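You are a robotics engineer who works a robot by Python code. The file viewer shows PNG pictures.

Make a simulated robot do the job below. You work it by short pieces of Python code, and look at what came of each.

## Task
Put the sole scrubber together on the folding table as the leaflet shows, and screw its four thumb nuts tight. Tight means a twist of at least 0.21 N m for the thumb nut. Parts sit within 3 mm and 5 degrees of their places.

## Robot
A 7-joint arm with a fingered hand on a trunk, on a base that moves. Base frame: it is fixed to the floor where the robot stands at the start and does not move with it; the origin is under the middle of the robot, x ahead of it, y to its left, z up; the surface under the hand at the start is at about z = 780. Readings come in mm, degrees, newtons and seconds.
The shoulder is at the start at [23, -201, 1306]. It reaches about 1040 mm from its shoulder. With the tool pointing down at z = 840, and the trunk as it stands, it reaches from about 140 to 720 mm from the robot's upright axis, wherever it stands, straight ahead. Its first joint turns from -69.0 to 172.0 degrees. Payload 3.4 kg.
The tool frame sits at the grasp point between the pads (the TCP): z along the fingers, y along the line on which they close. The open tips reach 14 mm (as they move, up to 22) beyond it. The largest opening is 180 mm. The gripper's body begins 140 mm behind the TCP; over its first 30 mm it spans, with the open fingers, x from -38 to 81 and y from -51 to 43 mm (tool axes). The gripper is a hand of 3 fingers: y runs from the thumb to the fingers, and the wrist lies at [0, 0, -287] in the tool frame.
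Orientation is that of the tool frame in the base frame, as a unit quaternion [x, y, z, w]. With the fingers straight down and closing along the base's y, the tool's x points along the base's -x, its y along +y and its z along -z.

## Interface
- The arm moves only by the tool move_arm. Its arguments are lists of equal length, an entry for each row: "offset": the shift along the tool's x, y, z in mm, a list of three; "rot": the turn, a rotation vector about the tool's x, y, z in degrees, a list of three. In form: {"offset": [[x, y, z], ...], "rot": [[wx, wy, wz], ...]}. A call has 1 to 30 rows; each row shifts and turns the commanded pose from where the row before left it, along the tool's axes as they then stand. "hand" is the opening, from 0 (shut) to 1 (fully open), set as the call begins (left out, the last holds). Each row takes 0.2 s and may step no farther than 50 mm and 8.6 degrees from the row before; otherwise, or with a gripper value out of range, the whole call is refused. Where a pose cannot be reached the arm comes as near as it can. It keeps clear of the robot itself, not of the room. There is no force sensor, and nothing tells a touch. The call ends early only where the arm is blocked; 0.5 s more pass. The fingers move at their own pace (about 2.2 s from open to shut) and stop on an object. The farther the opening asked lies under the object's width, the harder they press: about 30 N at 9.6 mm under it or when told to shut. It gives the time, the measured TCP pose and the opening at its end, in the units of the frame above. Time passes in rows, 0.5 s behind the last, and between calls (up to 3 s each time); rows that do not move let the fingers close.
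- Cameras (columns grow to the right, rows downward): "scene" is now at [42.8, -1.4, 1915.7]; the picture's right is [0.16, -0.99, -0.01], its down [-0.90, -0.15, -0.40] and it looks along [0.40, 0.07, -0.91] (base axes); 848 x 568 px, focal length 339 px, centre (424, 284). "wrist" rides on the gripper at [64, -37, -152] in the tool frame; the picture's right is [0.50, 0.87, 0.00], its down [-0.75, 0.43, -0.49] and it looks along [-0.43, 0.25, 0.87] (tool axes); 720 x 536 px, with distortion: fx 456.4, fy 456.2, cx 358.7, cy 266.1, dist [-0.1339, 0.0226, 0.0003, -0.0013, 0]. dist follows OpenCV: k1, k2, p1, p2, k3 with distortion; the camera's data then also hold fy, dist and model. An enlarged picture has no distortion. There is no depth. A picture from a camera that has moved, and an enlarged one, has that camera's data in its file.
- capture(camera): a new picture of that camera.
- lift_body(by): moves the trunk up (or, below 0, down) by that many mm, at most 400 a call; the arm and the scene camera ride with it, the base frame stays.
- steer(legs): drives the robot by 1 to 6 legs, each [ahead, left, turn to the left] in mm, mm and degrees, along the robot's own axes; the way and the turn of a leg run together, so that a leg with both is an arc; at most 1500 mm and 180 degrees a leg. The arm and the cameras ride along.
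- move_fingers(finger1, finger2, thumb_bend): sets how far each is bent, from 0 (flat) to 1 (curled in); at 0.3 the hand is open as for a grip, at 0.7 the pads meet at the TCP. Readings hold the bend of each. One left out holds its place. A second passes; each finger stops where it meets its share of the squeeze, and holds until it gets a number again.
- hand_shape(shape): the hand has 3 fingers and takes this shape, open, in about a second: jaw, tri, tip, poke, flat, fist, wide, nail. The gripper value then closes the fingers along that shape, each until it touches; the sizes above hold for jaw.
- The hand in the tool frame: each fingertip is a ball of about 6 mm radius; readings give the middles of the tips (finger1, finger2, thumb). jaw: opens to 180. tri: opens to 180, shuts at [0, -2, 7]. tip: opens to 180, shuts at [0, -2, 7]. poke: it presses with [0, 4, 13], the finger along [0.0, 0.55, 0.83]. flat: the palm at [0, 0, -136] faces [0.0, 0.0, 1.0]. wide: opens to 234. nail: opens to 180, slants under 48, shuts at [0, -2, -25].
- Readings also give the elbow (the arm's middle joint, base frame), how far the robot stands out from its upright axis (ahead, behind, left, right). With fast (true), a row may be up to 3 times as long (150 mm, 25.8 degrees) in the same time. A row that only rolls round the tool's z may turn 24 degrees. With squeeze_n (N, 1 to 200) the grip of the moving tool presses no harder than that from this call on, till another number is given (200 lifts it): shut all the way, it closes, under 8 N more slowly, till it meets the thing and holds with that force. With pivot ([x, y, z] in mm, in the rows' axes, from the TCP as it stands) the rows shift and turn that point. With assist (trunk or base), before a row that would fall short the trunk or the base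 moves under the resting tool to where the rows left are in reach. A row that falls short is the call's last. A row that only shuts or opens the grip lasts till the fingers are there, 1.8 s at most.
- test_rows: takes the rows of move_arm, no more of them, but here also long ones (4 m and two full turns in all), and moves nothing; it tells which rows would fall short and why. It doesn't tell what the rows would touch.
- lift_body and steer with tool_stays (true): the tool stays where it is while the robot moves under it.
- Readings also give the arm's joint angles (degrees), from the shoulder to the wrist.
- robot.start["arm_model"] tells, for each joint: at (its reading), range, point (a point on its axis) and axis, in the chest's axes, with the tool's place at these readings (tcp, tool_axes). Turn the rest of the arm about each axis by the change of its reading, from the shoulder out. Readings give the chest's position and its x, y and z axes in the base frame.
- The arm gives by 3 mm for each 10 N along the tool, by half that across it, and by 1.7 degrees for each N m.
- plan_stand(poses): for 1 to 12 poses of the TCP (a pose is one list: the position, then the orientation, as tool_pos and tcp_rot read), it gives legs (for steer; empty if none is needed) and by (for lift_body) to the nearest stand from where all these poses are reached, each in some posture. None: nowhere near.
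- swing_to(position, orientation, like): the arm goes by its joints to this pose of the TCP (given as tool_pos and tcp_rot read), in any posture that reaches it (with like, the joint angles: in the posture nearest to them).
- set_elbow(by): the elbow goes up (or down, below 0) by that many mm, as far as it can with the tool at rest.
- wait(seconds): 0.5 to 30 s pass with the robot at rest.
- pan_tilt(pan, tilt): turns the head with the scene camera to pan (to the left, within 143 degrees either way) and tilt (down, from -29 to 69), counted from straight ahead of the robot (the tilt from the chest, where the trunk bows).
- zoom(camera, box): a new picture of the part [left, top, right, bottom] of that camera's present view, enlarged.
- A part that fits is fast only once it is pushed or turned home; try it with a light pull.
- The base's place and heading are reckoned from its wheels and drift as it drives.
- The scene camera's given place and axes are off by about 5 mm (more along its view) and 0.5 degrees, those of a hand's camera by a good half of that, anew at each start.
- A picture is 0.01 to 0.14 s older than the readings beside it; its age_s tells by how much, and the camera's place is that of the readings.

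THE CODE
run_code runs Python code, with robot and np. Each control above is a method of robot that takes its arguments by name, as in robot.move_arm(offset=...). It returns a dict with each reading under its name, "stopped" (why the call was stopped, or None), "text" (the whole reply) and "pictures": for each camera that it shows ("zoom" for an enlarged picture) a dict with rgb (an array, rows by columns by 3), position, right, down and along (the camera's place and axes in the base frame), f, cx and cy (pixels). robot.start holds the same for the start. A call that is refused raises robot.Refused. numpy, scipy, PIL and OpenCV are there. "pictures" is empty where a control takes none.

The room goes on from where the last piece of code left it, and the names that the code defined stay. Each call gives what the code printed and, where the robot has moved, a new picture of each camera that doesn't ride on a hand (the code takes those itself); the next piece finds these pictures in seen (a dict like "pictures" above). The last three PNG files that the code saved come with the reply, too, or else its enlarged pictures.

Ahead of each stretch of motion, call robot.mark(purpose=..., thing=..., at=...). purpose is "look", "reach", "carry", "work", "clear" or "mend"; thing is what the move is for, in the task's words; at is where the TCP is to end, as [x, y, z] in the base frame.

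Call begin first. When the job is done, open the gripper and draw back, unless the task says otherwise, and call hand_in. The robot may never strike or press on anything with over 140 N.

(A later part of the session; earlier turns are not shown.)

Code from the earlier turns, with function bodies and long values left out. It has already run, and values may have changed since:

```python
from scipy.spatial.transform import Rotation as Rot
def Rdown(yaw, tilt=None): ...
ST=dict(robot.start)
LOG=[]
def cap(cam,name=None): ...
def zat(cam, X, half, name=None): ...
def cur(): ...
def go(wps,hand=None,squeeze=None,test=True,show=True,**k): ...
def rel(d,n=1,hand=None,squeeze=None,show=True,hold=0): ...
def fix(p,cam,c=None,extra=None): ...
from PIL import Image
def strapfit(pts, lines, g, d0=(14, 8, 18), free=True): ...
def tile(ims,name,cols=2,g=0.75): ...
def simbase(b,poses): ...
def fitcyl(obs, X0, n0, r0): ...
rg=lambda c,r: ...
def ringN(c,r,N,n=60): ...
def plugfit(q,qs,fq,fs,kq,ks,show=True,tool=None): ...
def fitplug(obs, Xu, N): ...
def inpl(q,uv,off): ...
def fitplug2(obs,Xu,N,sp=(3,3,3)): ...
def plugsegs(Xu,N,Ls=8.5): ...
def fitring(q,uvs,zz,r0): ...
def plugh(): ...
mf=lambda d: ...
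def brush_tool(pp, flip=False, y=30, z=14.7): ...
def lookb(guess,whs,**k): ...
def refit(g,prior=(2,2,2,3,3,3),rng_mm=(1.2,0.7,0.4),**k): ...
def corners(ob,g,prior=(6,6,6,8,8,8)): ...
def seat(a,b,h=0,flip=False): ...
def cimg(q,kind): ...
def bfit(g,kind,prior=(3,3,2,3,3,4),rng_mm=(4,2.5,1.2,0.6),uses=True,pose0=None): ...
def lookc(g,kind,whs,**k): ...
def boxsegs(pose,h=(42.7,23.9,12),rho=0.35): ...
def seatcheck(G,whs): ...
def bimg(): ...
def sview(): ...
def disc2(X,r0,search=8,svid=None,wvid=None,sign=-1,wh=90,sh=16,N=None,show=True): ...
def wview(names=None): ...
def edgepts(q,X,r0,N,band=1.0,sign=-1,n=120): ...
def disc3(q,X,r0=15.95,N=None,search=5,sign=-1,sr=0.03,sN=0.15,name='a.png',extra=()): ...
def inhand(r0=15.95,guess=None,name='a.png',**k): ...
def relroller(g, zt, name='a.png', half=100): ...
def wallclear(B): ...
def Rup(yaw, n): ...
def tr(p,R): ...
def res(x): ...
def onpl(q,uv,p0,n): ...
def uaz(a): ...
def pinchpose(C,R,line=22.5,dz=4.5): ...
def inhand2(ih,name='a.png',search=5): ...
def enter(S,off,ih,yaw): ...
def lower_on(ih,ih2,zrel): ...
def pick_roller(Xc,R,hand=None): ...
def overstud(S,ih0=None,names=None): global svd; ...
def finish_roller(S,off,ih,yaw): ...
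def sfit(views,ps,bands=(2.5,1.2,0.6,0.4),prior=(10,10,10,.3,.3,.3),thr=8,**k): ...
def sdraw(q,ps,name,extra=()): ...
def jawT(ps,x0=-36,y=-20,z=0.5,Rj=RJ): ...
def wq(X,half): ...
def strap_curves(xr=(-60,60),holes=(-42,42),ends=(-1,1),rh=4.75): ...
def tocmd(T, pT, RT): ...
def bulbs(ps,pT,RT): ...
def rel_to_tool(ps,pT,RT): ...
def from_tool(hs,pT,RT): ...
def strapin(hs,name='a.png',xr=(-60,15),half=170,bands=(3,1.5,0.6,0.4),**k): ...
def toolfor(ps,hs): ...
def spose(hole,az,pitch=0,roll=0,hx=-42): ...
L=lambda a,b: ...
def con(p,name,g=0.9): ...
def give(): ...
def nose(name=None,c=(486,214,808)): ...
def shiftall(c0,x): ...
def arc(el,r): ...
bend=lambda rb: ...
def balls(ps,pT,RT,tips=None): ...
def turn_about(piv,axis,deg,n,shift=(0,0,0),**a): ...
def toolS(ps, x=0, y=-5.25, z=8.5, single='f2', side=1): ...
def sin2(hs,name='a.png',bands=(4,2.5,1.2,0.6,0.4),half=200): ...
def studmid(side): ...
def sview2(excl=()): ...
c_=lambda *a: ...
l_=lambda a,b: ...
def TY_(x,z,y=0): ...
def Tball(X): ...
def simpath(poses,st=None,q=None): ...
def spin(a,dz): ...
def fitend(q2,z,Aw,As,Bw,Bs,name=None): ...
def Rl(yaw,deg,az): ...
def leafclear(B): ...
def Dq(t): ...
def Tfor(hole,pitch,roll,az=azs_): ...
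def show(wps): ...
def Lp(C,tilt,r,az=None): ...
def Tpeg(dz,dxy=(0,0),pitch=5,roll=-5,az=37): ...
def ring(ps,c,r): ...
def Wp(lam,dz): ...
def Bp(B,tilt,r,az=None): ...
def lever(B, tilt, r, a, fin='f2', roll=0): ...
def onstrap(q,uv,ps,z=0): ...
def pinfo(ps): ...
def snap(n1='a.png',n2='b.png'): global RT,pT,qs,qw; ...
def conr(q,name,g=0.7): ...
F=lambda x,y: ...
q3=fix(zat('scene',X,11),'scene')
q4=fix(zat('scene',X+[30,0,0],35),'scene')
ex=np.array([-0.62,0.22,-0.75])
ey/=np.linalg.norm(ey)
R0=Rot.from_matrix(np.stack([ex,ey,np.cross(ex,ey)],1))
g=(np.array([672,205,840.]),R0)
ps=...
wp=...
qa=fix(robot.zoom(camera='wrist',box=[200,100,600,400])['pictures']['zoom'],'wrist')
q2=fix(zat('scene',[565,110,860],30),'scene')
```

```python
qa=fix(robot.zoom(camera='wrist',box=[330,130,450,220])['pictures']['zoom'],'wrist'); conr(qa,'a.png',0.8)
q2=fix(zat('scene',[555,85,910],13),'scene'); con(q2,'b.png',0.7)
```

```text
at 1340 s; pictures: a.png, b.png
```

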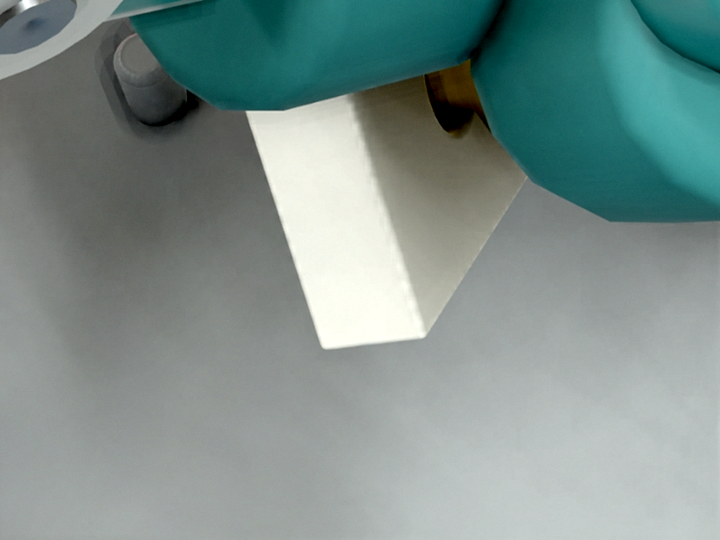

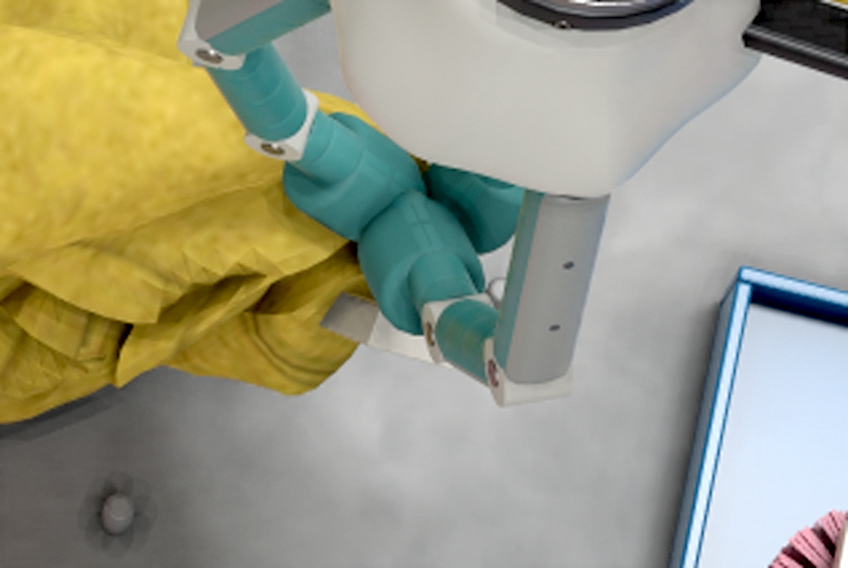

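```python
ex=np.array([0.1,0.55,-0.83]); ey=np.array([0.1,0.83,0.55]); ey-=ex*(ex@ey); ey/=np.linalg.norm(ey); R0=Rot.from_matrix(np.stack([ex/np.linalg.norm(ex),ey,np.cross(ex,ey)],1))
g=(np.array([560,105,865.]),R0)
ps=strapfit([(qa,c_(-60,-14,0),F(425,337),2),(qa,c_(-60,-14,-8),F(324,349),2),(q2,c_(-60,14,-8),(368,344),3)],
 [(qa,l_((-60,-14,-8),(-60,14,-8)),F(248,113),2),(qa,l_((-60,-14,0),(-60,14,0)),F(352,96),3),(qa,l_((-60,-14,0),(60,-14,0)),F(526,178),2),(q2,l_((-60,-14,-8),(-60,14,-8)),(440,364),3),(q2,l_((-60,14,-8),(60,14,-8)),(321,324),3),(q2,l_((-60,14,0),(60,14,0)),(344,293),3),(q2,l_((-60,14,0),(60,14,0)),(375,303),3)],g,free=False)
pinfo(ps); print(ps[1].as_matrix().round(2)); sdraw(qa,ps,'a.png'); Image.open('a.png').rotate(180).save('a.png')
q4=fix(zat('scene',[570,140,850],40),'scene'); sdraw(q4,ps,'b.png')
def foot(ps): print([ (ps[0]+ps[1].apply([60,y_,z_])).round(0).tolist() for y_ in (-14,14) for z_ in (0,-8)])
foot(ps)
```

```text
res [ 1.9  0.2 -1.  -0.7 -0.3 -1.  -1.   1.8  0.2 -1.5 -0.3  0.   0.6  0.   0.   0. ] d [14.  8. 18.]
[572.05 121.33 862.51] [58.93 43.19 59.29]
f1 strap frame [-74.2  27.1  21.3] z 938.2
f2 strap frame [-67.1  23.8  26.6] z 933.2
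th strap frame [-73.2  14.2  23.9] z 930.4
hole [556.24  95.1  891.25] near [549.47  83.86 903.57] far [594.62 158.8  821.45]
{(1, 1): [-15.0, -74.0, -66.0], (2, 0): [59.0, -32.0, -0.0], (1, 0): [35.0, -16.0, -71.0]}
[[ 0.38 -0.13  0.92]
 [ 0.62  0.77 -0.14]
 [-0.68  0.63  0.37]]
[[596.0, 148.0, 813.0], [589.0, 149.0, 810.0], [593.0, 170.0, 830.0], [585.0, 171.0, 827.0]]
at 1340 s; pictures: a.png, b.png
```

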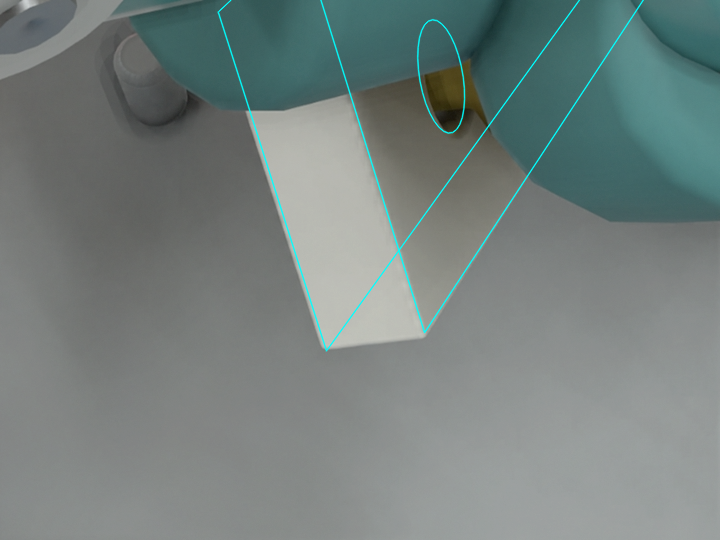

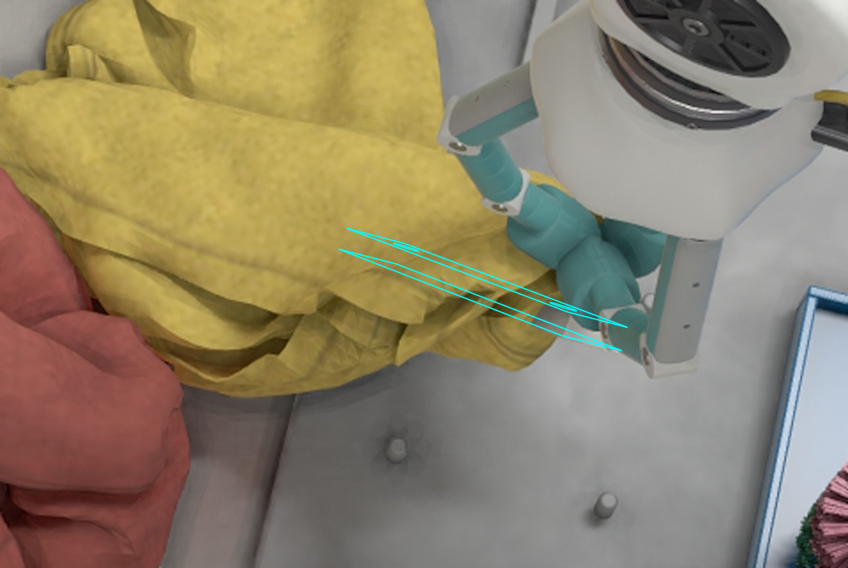

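```python
p0=cur()[0]
wp=[(p0+[22,-5,10],Rdown(50)),(p0+[24,-32,4],Rdown(50)),(p0+[26,-26,-24],Rdown(50)),((606,100,922),Rdown(65)),((620,128,918),Rdown(80))]
go(wp,v=12,w=4,blend=6); print(give())
qa=fix(robot.zoom(camera='wrist',box=[250,130,590,385])['pictures']['zoom'],'wrist'); conr(qa,'a.png',0.8)
q2=fix(zat('scene',[610,130,860],22),'scene'); con(q2,'b.png',0.7)
```

```text
t 1343.4 stop None pos [620.2, 127.7, 916.6] yaw/tilt (80.02, [0.18, 0.15, 0.0]) gap 0.0 bend [0.73, 0.7, 0.7] 
  tips [[-5.1, 3.7, -0.8], [-11.1, -1.6, 4.2], [-0.6, -5.9, 7.0]] 
  q [78.3, 30.5, -108.5, 90.1, -101.0, 65.9, 73.9] elb [508.1, -174.8, 1355.7] base [148.8, 194.5, -0.1] chest [151.0, 188.3, 1436.9]
  cmd [620. 128. 918.] (80.0, [0.0, 0.0, 0.0]) meas-cmd [ 0.2 -0.3 -1.4] [0.18 0.15 0.02]
[ 0.2 -0.3 -1.4]
at 1344 s; pictures: scene, a.png, b.png
```

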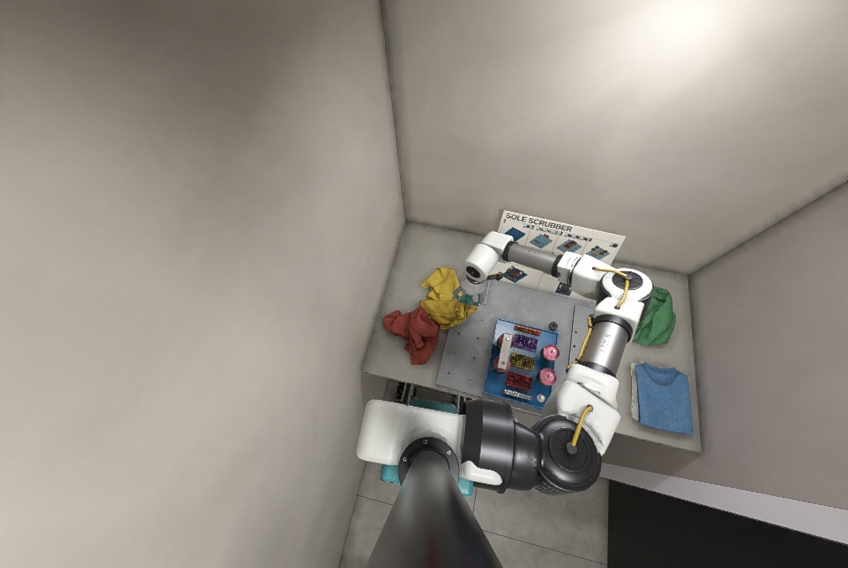

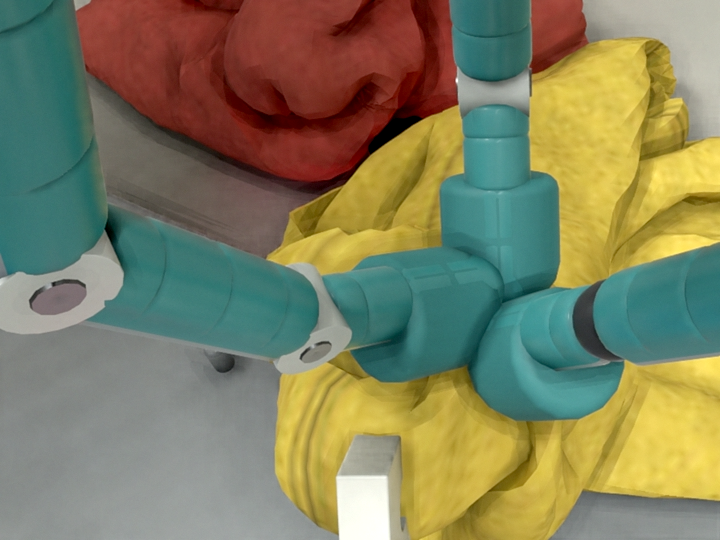

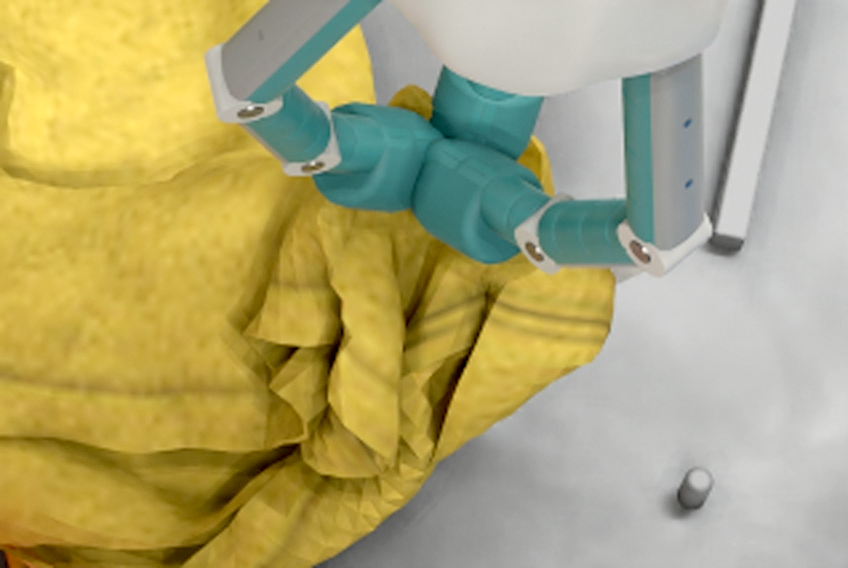

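```python
qa=fix(robot.zoom(camera='wrist',box=[330,40,530,190])['pictures']['zoom'],'wrist'); conr(qa,'a.png',0.8)
q2=fix(zat('scene',[610,85,890],12),'scene'); con(q2,'b.png',0.7)
```

```text
at 1348 s; pictures: a.png, b.png
```

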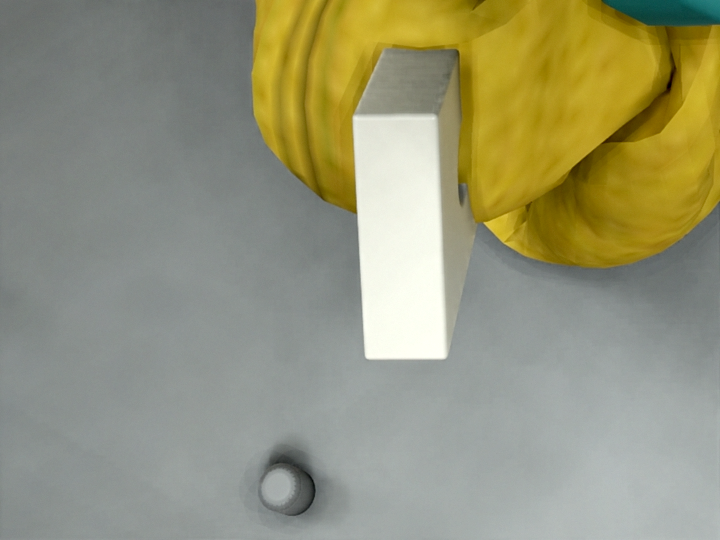

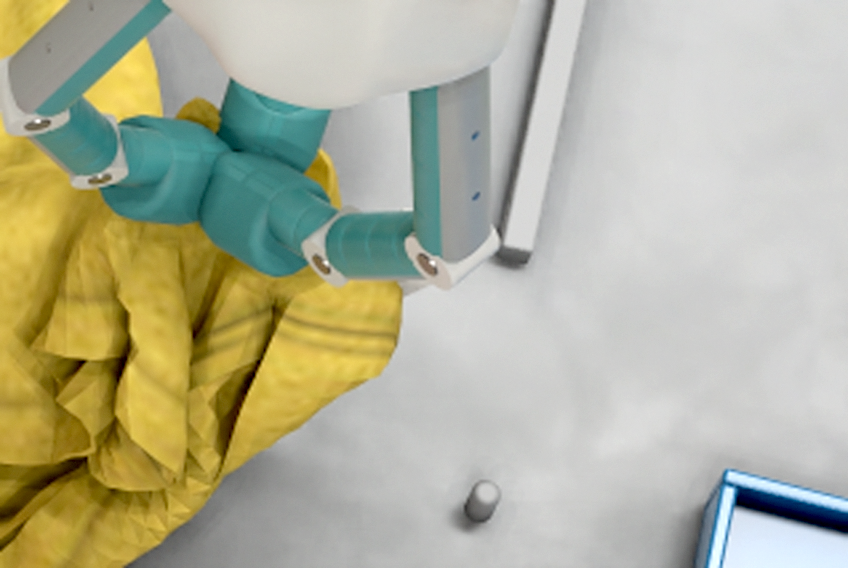

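```python
ex=np.array([0.0,0.35,-0.93]); ey=np.array([-0.3,0.9,0.35]); ey-=ex*(ex@ey); ey/=np.linalg.norm(ey); R0=Rot.from_matrix(np.stack([ex/np.linalg.norm(ex),ey,np.cross(ex,ey)],1))
g=(np.array([608,105,850.]),R0)
ps=strapfit([(qa,c_(-60,-14,0),F(448,359),1),(qa,c_(-60,-14,-8),F(365,359),1),(qa,c_(-60,14,0),F(437,114),1),(qa,c_(-60,14,-8),F(353,114),1),(qa,c_(-42,0,0),F(463,196),5)],
 [(qa,l_((-60,14,-8),(60,14,-8)),F(385,48),1.5),(qa,l_((-60,14,0),(60,14,0)),F(459,50),1.5),(qa,l_((-60,-14,0),(60,-14,0)),F(477,224),1.5),(q2,l_((-60,-14,-8),(60,-14,-8)),(404,295),5)],g,free=False)
pinfo(ps); print(ps[1].as_matrix().round(2)); foot(ps)
q4=fix(zat('scene',[600,130,850],35),'scene'); sdraw(q4,ps,'b.png')
```

```text
res [ 2.2 -0.9 -4.8  0.2  0.9 -0.2 -3.9  0.4 -0.2  8.6 -0.1  1.5  0.1 -1.6  0.   0.   0. ] d [14.  8. 18.]
[607.98 123.12 869.3 ] [107.29  46.75  87.83]
f1 strap frame [-30.3  37.6  13.5] z 917.4
f2 strap frame [-24.6  36.   20.9] z 912.4
th strap frame [-30.3  25.9  19.5] z 909.6
hole [616.53  95.64 899.9 ] near [620.2   83.87 913.01] far [595.76 162.37 825.6 ]
{(1, 1): [30.0, -62.0, -108.0], (2, 0): [58.0, -37.0, -8.0], (1, 0): [78.0, -12.0, -77.0]}
[[-0.2  -0.25  0.95]
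 [ 0.65  0.68  0.32]
 [-0.73  0.68  0.03]]
[[599.0, 153.0, 816.0], [592.0, 150.0, 816.0], [592.0, 172.0, 835.0], [585.0, 169.0, 835.0]]
at 1352 s; pictures: b.png
```

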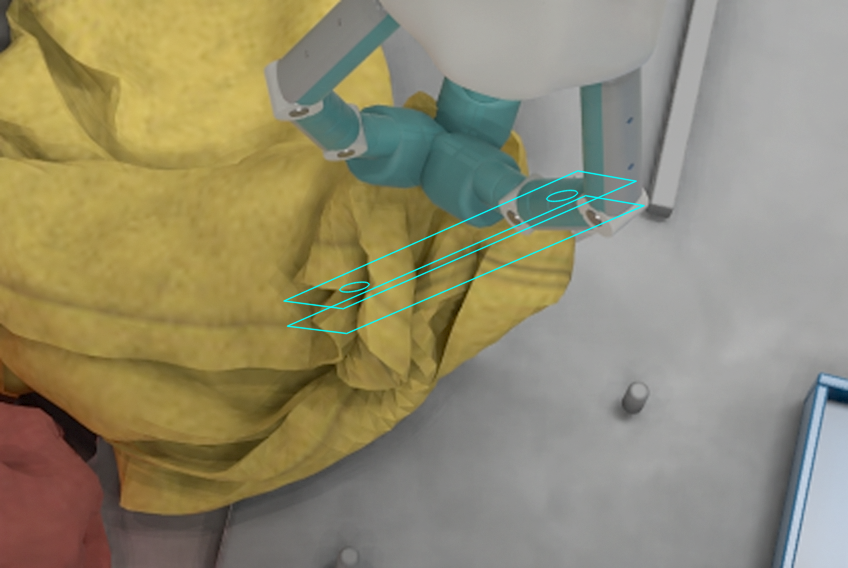

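```python
go([((604,143,905),Rdown(78)),((597,149,888),Rdown(78))],v=8,w=4,blend=4); print(give())
qa=fix(robot.zoom(camera='wrist',box=[250,0,530,210])['pictures']['zoom'],'wrist'); conr(qa,'a.png',0.8)
q2=fix(zat('scene',[600,115,870],18),'scene'); con(q2,'b.png',0.7)
```

```text
t 1354.3 stop None pos [595.9, 148.2, 888.2] yaw/tilt (78.23, [0.02, 0.16, 0.0]) gap 0.0 bend [0.73, 0.7, 0.7] 
  tips [[-5.1, 3.7, -0.8], [-11.1, -1.6, 4.2], [-0.6, -5.9, 7.0]] 
  q [75.2, 27.4, -109.3, 89.9, -104.4, 64.6, 80.2] elb [510.4, -154.9, 1339.0] base [148.8, 194.5, -0.1] chest [152.6, 188.9, 1437.0]
  cmd [597. 149. 888.] (78.0, [0.0, 0.0, 0.0]) meas-cmd [-1.1 -0.8  0.2] [0.02 0.16 0.23]
[-1.1 -0.8  0.2]
at 1354 s; pictures: scene, a.png, b.png
```

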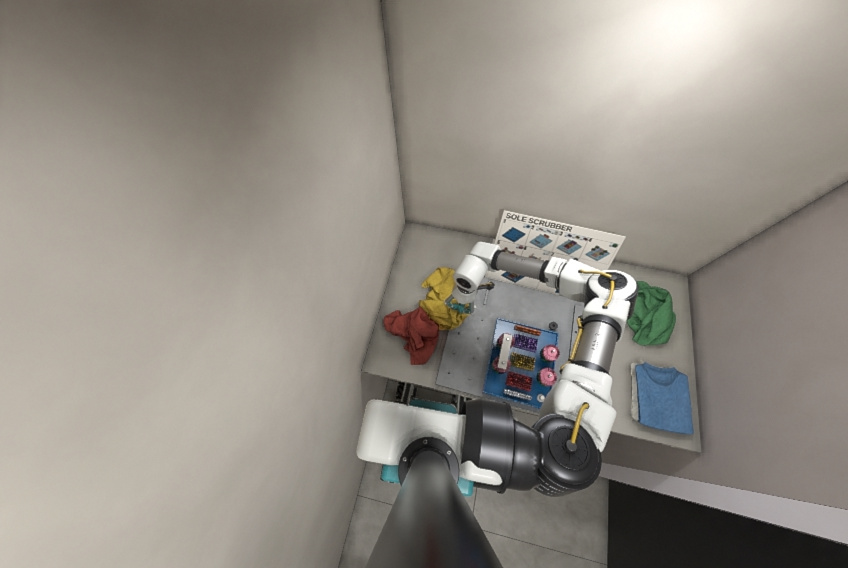

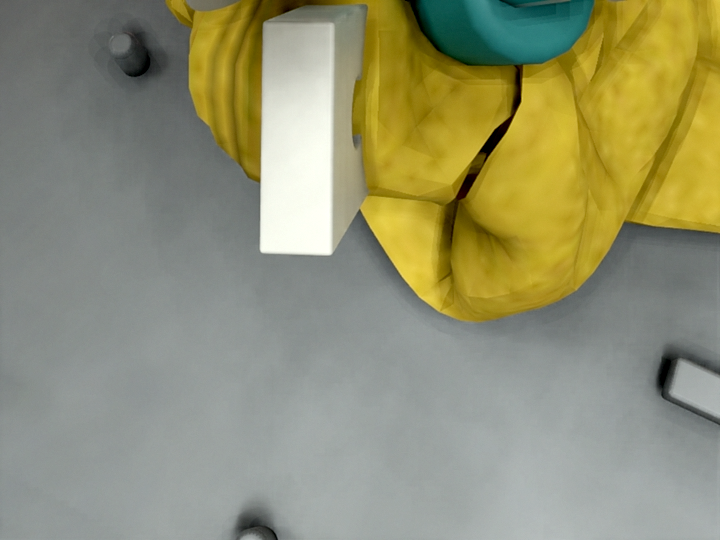

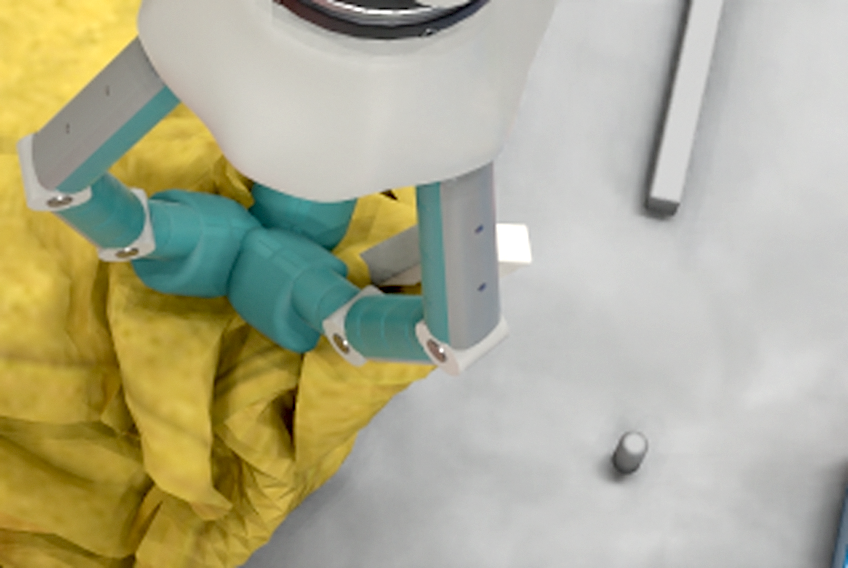

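```python
ps=strapfit([(qa,c_(-60,-14,0),F(332,255),1.5),(qa,c_(-60,-14,-8),F(260,252),1.5),(qa,c_(-60,14,0),F(334,22),1.5),(qa,c_(-60,14,-8),F(263,21),1.5),(q2,c_(-60,-14,0),(527,224),2),(q2,c_(-60,-14,-8),(532,263),2)],
 [(qa,l_((-60,14,-8),(60,14,-8)),F(305,5),1.5),(qa,l_((-60,14,0),(60,14,0)),F(366,6),1.5),(qa,l_((-60,-14,0),(60,-14,0)),F(367,192),1.5),(q2,l_((-60,14,0),(60,14,0)),(361,254),3),(q2,l_((-60,14,-8),(60,14,-8)),(378,283),3),(q2,l_((-60,14,0),(60,14,0)),(417,226),3)],(ps[0]+[0,10,-10],ps[1]),free=False)
pinfo(ps); print(ps[1].as_matrix().round(2)); foot(ps)
q4=fix(zat('scene',[600,130,850],35),'scene'); sdraw(q4,ps,'b.png')
```

```text
res [ 2.7 -1.2 -1.4 -1.5  1.3  0.6 -2.7  0.8 -0.7  1.8 -0.5 -0.6 -0.5  1.  -0.1  0.1 -0.2 -0.5  0.   0.   0. ] d [14.  8. 18.]
[595.41 135.68 860.91] [98.89 63.06 82.91]
f1 strap frame [-16.7  28.8   4.3] z 889.0
f2 strap frame [-10.6  29.   11.5] z 884.0
th strap frame [-13.2  17.6  10.4] z 881.2
hole [598.35 116.88 898.36] near [599.61 108.82 914.4 ] far [591.21 162.53 807.43]
{(1, 1): [27.0, -66.0, -99.0], (2, 0): [51.0, -29.0, -1.0], (1, 0): [60.0, -3.0, -72.0]}
[[-0.07 -0.26  0.96]
 [ 0.45  0.85  0.26]
 [-0.89  0.45  0.06]]
[[595.0, 151.0, 801.0], [587.0, 148.0, 801.0], [588.0, 175.0, 814.0], [580.0, 172.0, 813.0]]
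at 1354 s; pictures: b.png
```

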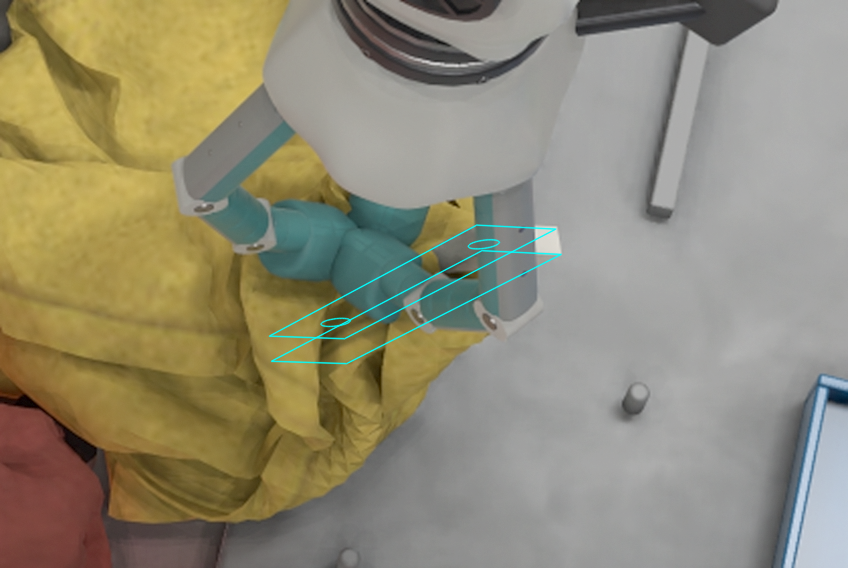

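```python
T=np.array(ST['tool_pos'])+Rot.from_quat(ST['tcp_rot']).apply(ST['fingertips']); print(T.round(1),T.mean(0))
def push(steps_,d0=(0,0,0),lim=20,box=[230,30,570,285]):
    global qa,q2
    ims=[]; last=-9
    for k in range(steps_):
        rel(np.array([0,0,-5.])+(np.array(d0) if k==0 else 0),2,show=False); gv=give(); print(cur()[0].round(0),gv.round(1),ST['bend'],ST['fingertips'])
        z=robot.zoom(camera='wrist',box=box)['pictures']['zoom']; ims.append(z['rgb'][::-1,::-1][::2,::2])
        if gv[2]>lim or (last>3.5 and gv[2]<last-2): break
        last=gv[2]
    ims=ims[-6:]
    while len(ims)<6: ims.append(ims[0]*0)
    Image.fromarray(np.clip(np.vstack([np.hstack(ims[:3]),np.hstack(ims[3:6])])*1.4,0,255).astype(np.uint8)).save('w.png')
    qa=fix(z,'wrist'); conr(qa,'a.png',0.8)
    q2=fix(zat('scene',cur()[0]+[0,-15,-10],22),'scene'); con(q2,'b.png',0.7)
dd=np.r_[np.array([591,151])-T.mean(0)[:2],0]; print(dd)
push(6,dd,lim=12)
```

```text
[[593.3 153.9 889. ]
 [599.7 158.7 884. ]
 [601.8 147.6 881.2]] [598.27 153.42 884.73]
[-7.27 -2.42  0.  ]
[590. 147. 883.] [-1.6  0.2  0.9] [0.73, 0.7, 0.7] [[-5.1, 3.7, -0.8], [-11.1, -1.6, 4.2], [-0.6, -5.9, 7.0]]
[590. 147. 878.] [ 0.6 -0.3  1.2] [0.73, 0.7, 0.7] [[-5.1, 3.7, -0.8], [-11.1, -1.6, 4.2], [-0.6, -5.9, 7.0]]
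[590. 147. 873.] [-1.  -0.6 -1.4] [0.73, 0.7, 0.7] [[-5.1, 3.7, -0.8], [-11.1, -1.6, 4.2], [-0.6, -5.9, 7.0]]
[590. 147. 868.] [-1.7 -1.1 -0.5] [0.73, 0.7, 0.7] [[-5.1, 3.7, -0.8], [-11.1, -1.6, 4.2], [-0.6, -5.9, 7.0]]
[590. 147. 863.] [-0.5 -0.5  1.6] [0.73, 0.7, 0.7] [[-5.1, 3.7, -0.8], [-11.1, -1.6, 4.2], [-0.6, -5.9, 7.0]]
[590. 147. 858.] [-0.4 -0.8  0.7] [0.73, 0.7, 0.7] [[-5.1, 3.7, -0.8], [-11.1, -1.6, 4.2], [-0.6, -5.9, 7.0]]
at 1361 s; pictures: scene, w.png, a.png, b.png
```

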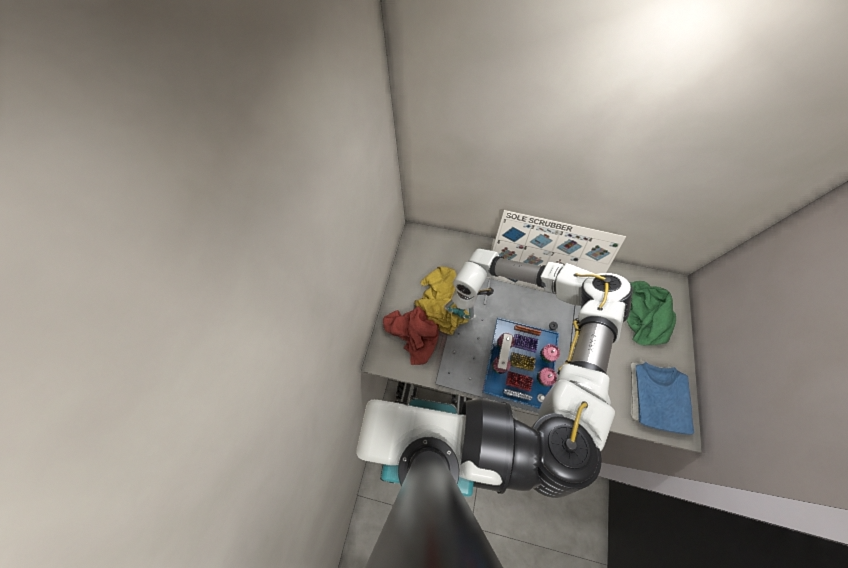

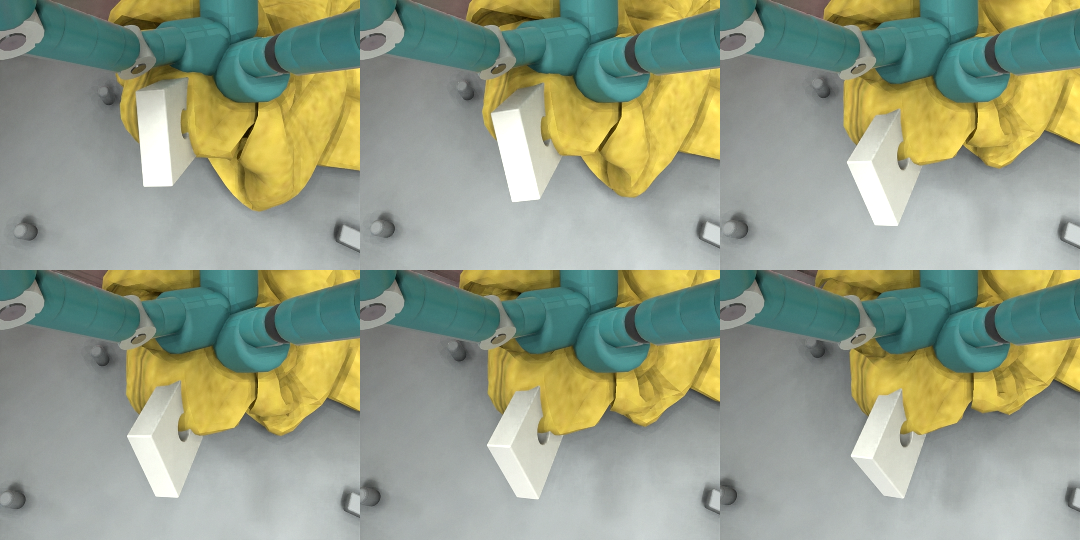

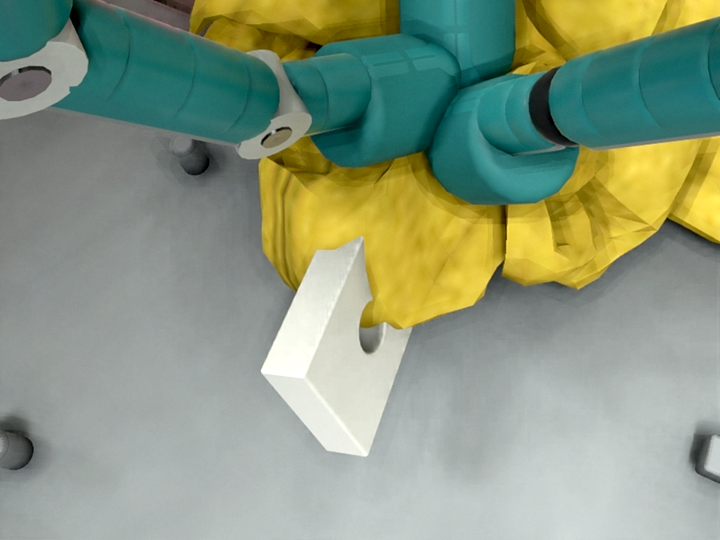

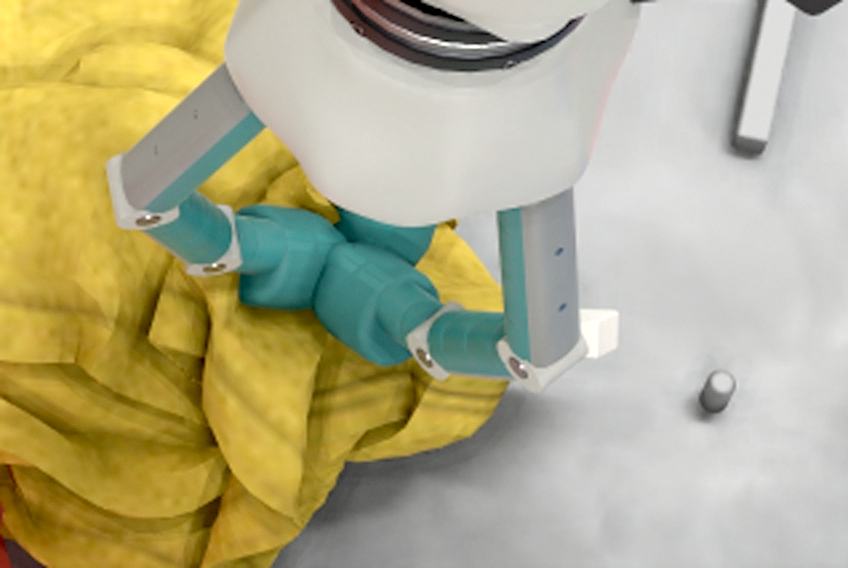

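```python
robot.mark(purpose='mend',thing='second strap caught in the yellow shirt',at=[765,305,880])
wp=[((595,150,960),Rdown(75)),((690,250,1110),Rl(65,30,270)),((765,395,1160),Rl(57,45,267)),((765,405,1060),Rl(57,45,267)),((765,375,960),Rl(57,45,267)),((765,305,880),Rl(57,45,267))]
simpath(wp)
go(wp,v=30,w=6,blend=25)
w=cap('wrist'); conr(w,'a.png',0.8)
q2=fix(zat('scene',[740,330,830],50),'scene'); con(q2,'b.png',0.7)
```

```text
[595 150 960] (75.0, [0.0, 0.0, 0.0]) [  82.   31. -108.   97. -100.   69.   85.] 0.0 {'right': (487, 'elbow'), 'left': (256, 'wrist'), 'far': (264, 'wrist'), 'table': (297, 'hand')}
[ 690  250 1110] (65.0, [30.0, -0.0, 0.0]) [ 81.  35. -91.  87. -77.  60.  71.] 0.0 {'right': (462, 'elbow'), 'left': (238, 'hand'), 'far': (179, 'wrist'), 'table': (401, 'cam')}
[ 765  395 1160] (57.0, [44.94, -2.36, 0.0]) [ 77.  18. -84.  67. -69.  53.  69.] 0.0 {'right': (569, 'elbow'), 'left': (123, 'hand'), 'far': (128, 'wrist'), 'table': (408, 'cam')}
[ 765  405 1060] (57.0, [44.94, -2.36, 0.0]) [ 69.  15. -85.  60. -70.  49.  61.] 0.0 {'right': (590, 'elbow'), 'left': (113, 'hand'), 'far': (136, 'wrist'), 'table': (308, 'cam')}
[765 375 960] (57.0, [44.94, -2.36, 0.0]) [ 60.  14. -84.  52. -67.  46.  48.] 0.0 {'right': (593, 'elbow'), 'left': (143, 'hand'), 'far': (149, 'wrist'), 'table': (208, 'cam')}
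[765 305 880] (57.0, [44.94, -2.36, 0.0]) [ 52.  16. -80.  43. -63.  48.  32.] 0.0 {'right': (577, 'elbow'), 'left': (213, 'hand'), 'far': (162, 'wrist'), 'table': (128, 'cam')}
t 1366.8 stop None pos [765.3, 304.4, 880.2] yaw/tilt (57.07, [45.13, -2.24, 0.0]) gap 0.0 bend [0.73, 0.7, 0.7] 
  tips [[-5.1, 3.7, -0.8], [-11.1, -1.6, 4.2], [-0.6, -5.9, 7.0]] 
  q [52.0, 16.0, -79.6, 44.3, -64.3, 47.9, 33.4] elb [470.5, -79.8, 1206.5] base [148.8, 194.5, -0.1] chest [152.2, 187.7, 1436.2]
  cmd [765. 305. 880.] (57.0, [44.94, -2.36, 0.0]) meas-cmd [ 0.3 -0.6  0.2] [0.19 0.05 0.1 ]
at 1368 s; pictures: scene, a.png, b.png
```

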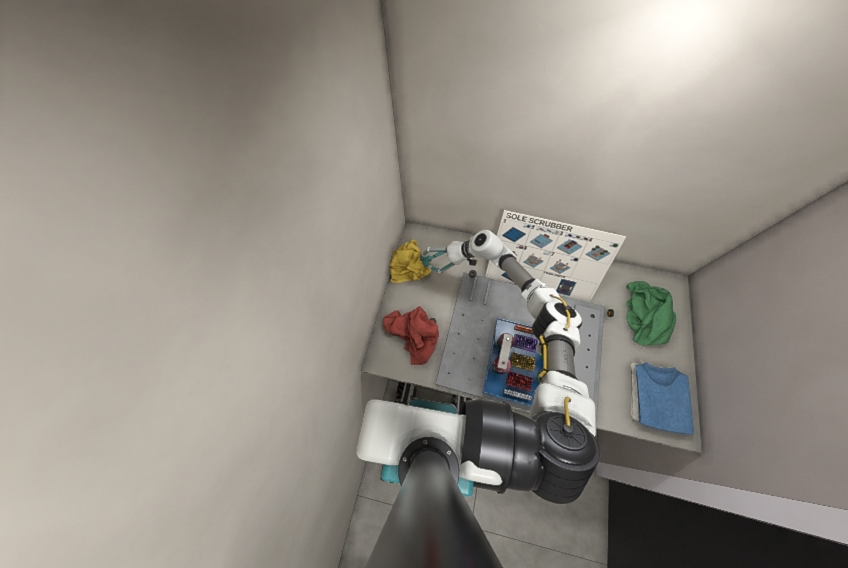

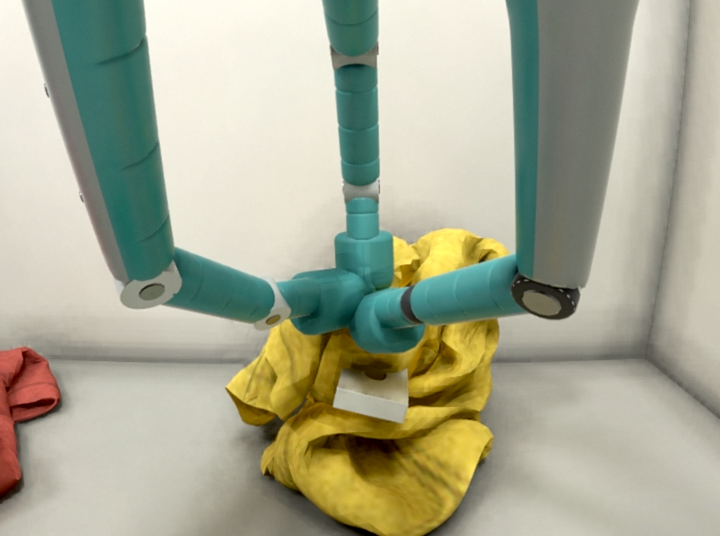

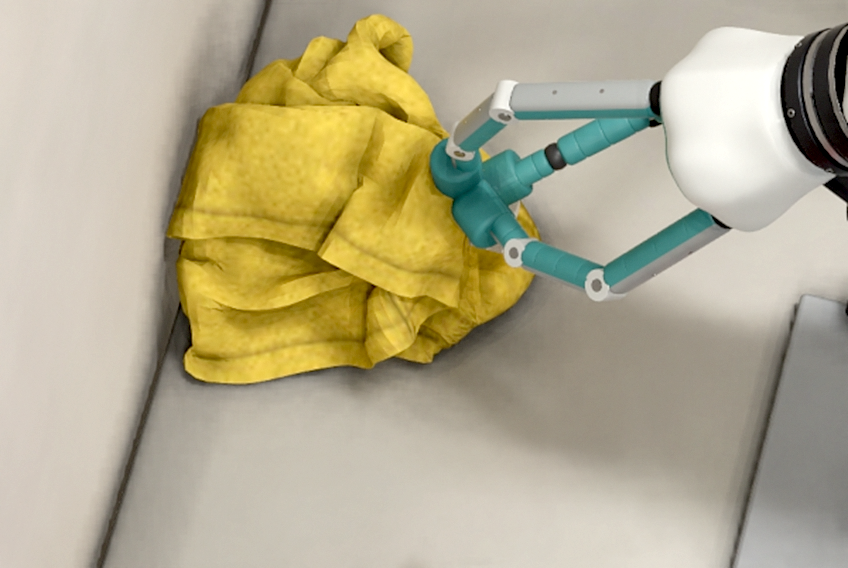

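```python
q3=fix(zat('scene',[600,230,790],55),'scene'); con(q3,'b.png',0.7)
qa=fix(robot.zoom(camera='wrist',box=[250,50,470,215])['pictures']['zoom'],'wrist'); conr(qa,'a.png',0.7)
q2=fix(zat('scene',[760,340,830],28),'scene'); con(q2,'w.png',0.7)
```

```text
at 1370 s; pictures: b.png, a.png, w.png
```

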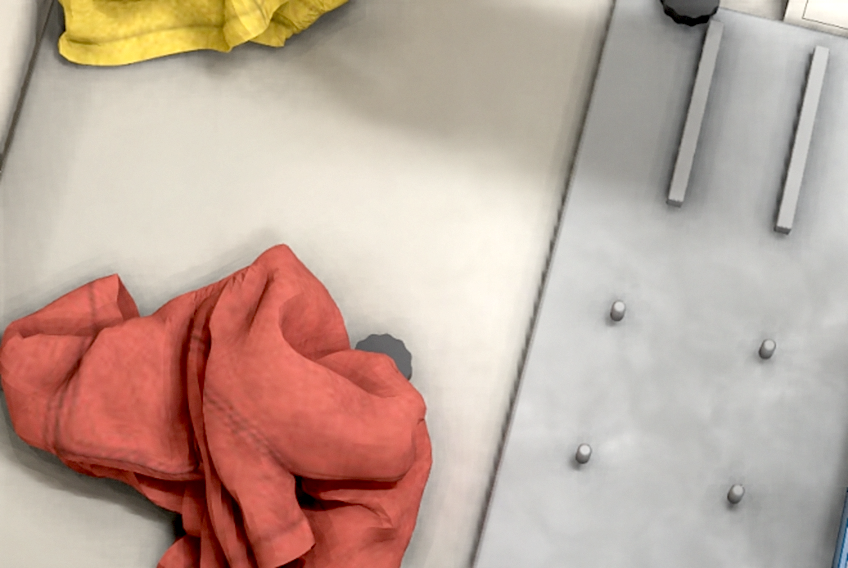

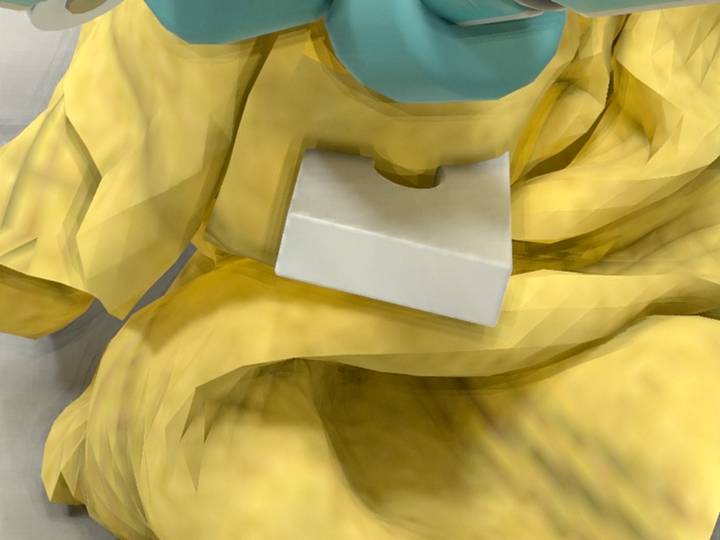

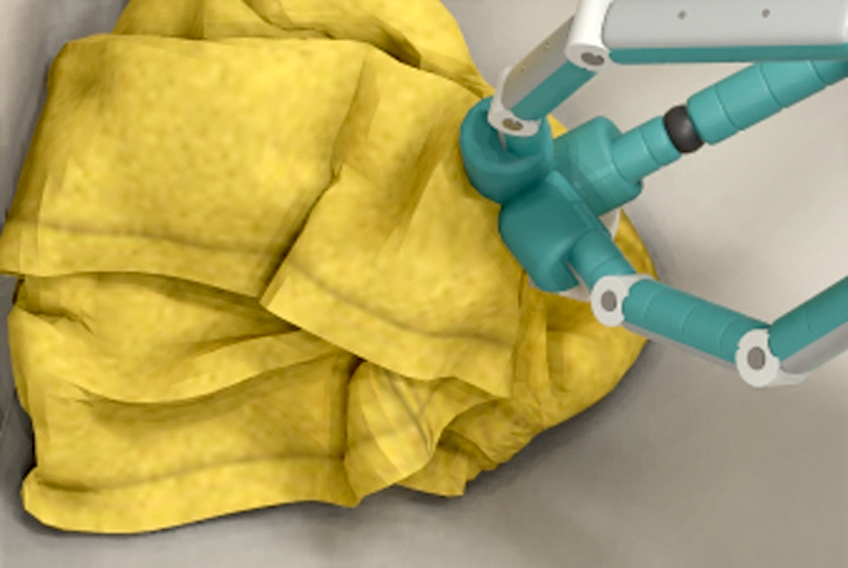

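```python
ps=strapfit([(qa,c_(-60,14,0),F(289,211),1.5),(qa,c_(-60,-14,0),F(512,263),1.5),(qa,c_(-60,14,-8),F(276,272),1.5),(qa,c_(-60,-14,-8),F(497,326),1.5),(qa,c_(-46.75,0,0),F(408,186),6)],
 [(qa,l_((-60,14,0),(60,14,0)),F(304,152),1.5),(qa,l_((-60,-14,0),(60,-14,0)),F(510,152),1.5)],spose([770,305,845],90,10,10),free=False)
pinfo(ps); foot(ps); sdraw(q2,ps,'b.png')
q4=fix(zat('scene',[700,440,780],40),'scene'); con(q4,'a.png',0.6)
```

```text
res [ 0.9 -0.5 -0.4 -1.2  0.6  1.1 -0.5  1.8  0.3 -0.8 -1.5  0.5  0.   0.   0. ] d [14.  8. 18.]
[780.81 353.72 840.61] [82.13  4.02 11.95]
f1 strap frame [-50.2  17.9  38.3] z 885.2
f2 strap frame [-44.1  10.7  38.5] z 883.5
th strap frame [-49.5   9.5  28.2] z 873.5
hole [775.07 312.22 843.56] near [772.61 294.43 844.82] far [789.01 413.01 836.4 ]
{(1, 1): [-319.0, 206.0, -106.0], (2, 0): [-240.0, 136.0, -86.0], (1, 0): [-243.0, 210.0, -102.0]}
[[803.0, 411.0, 834.0], [801.0, 411.0, 826.0], [775.0, 415.0, 839.0], [774.0, 415.0, 831.0]]
at 1370 s; pictures: b.png, a.png
```

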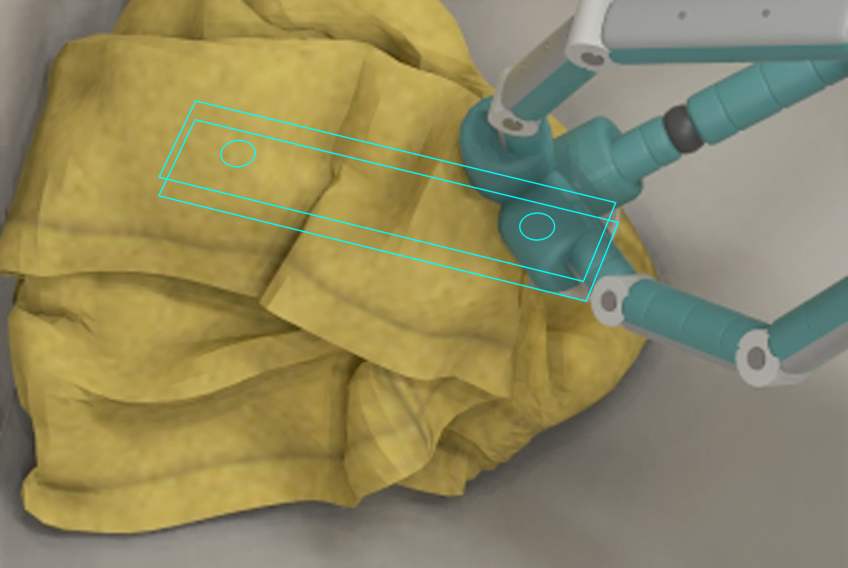

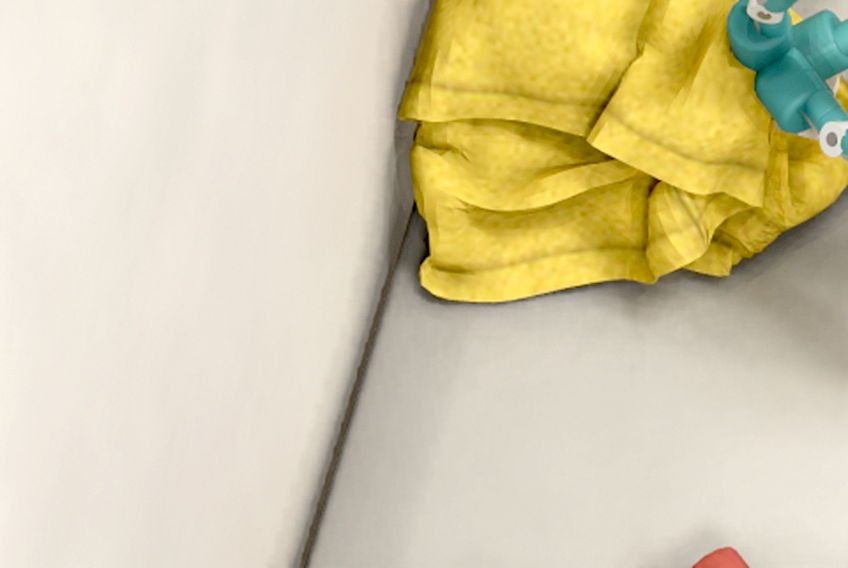

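```python
robot.mark(purpose='mend',thing='pull the yellow shirt off the second strap',at=[781,390,858])
R52=Rl(56.5,52,266.5); cen=R52.apply([-5.6,-1.3,3.5]); print(cen)
go([(np.array([778,335,878])-cen,R52),(np.array([783,368,868])-cen,R52)],v=10,w=3,blend=5); print(give())
qa=fix(robot.zoom(camera='wrist',box=[230,20,510,230])['pictures']['zoom'],'wrist'); conr(qa,'a.png',0.7)
q2=fix(zat('scene',[775,370,840],25),'scene'); con(q2,'b.png',0.7)
```

```text
[4.24 5.09 1.15]
t 1372.6 stop None pos [779.3, 362.0, 866.4] yaw/tilt (56.04, [52.0, -3.51, 0.0]) gap 0.0 bend [0.73, 0.7, 0.7] 
  tips [[-5.1, 3.7, -0.8], [-11.1, -1.6, 4.2], [-0.6, -5.9, 7.0]] 
  q [49.0, 4.1, -73.9, 26.3, -56.4, 49.9, 18.7] elb [463.9, -1.7, 1189.5] base [148.8, 194.5, -0.1] chest [152.3, 191.0, 1435.6]
  cmd [778.76 362.91 866.85] (56.5, [51.9, -3.17, 0.0]) meas-cmd [ 0.54 -0.91 -0.45] [ 0.12  0.07 -0.42]
[ 0.54 -0.91 -0.45]
at 1373 s; pictures: scene, a.png, b.png
```

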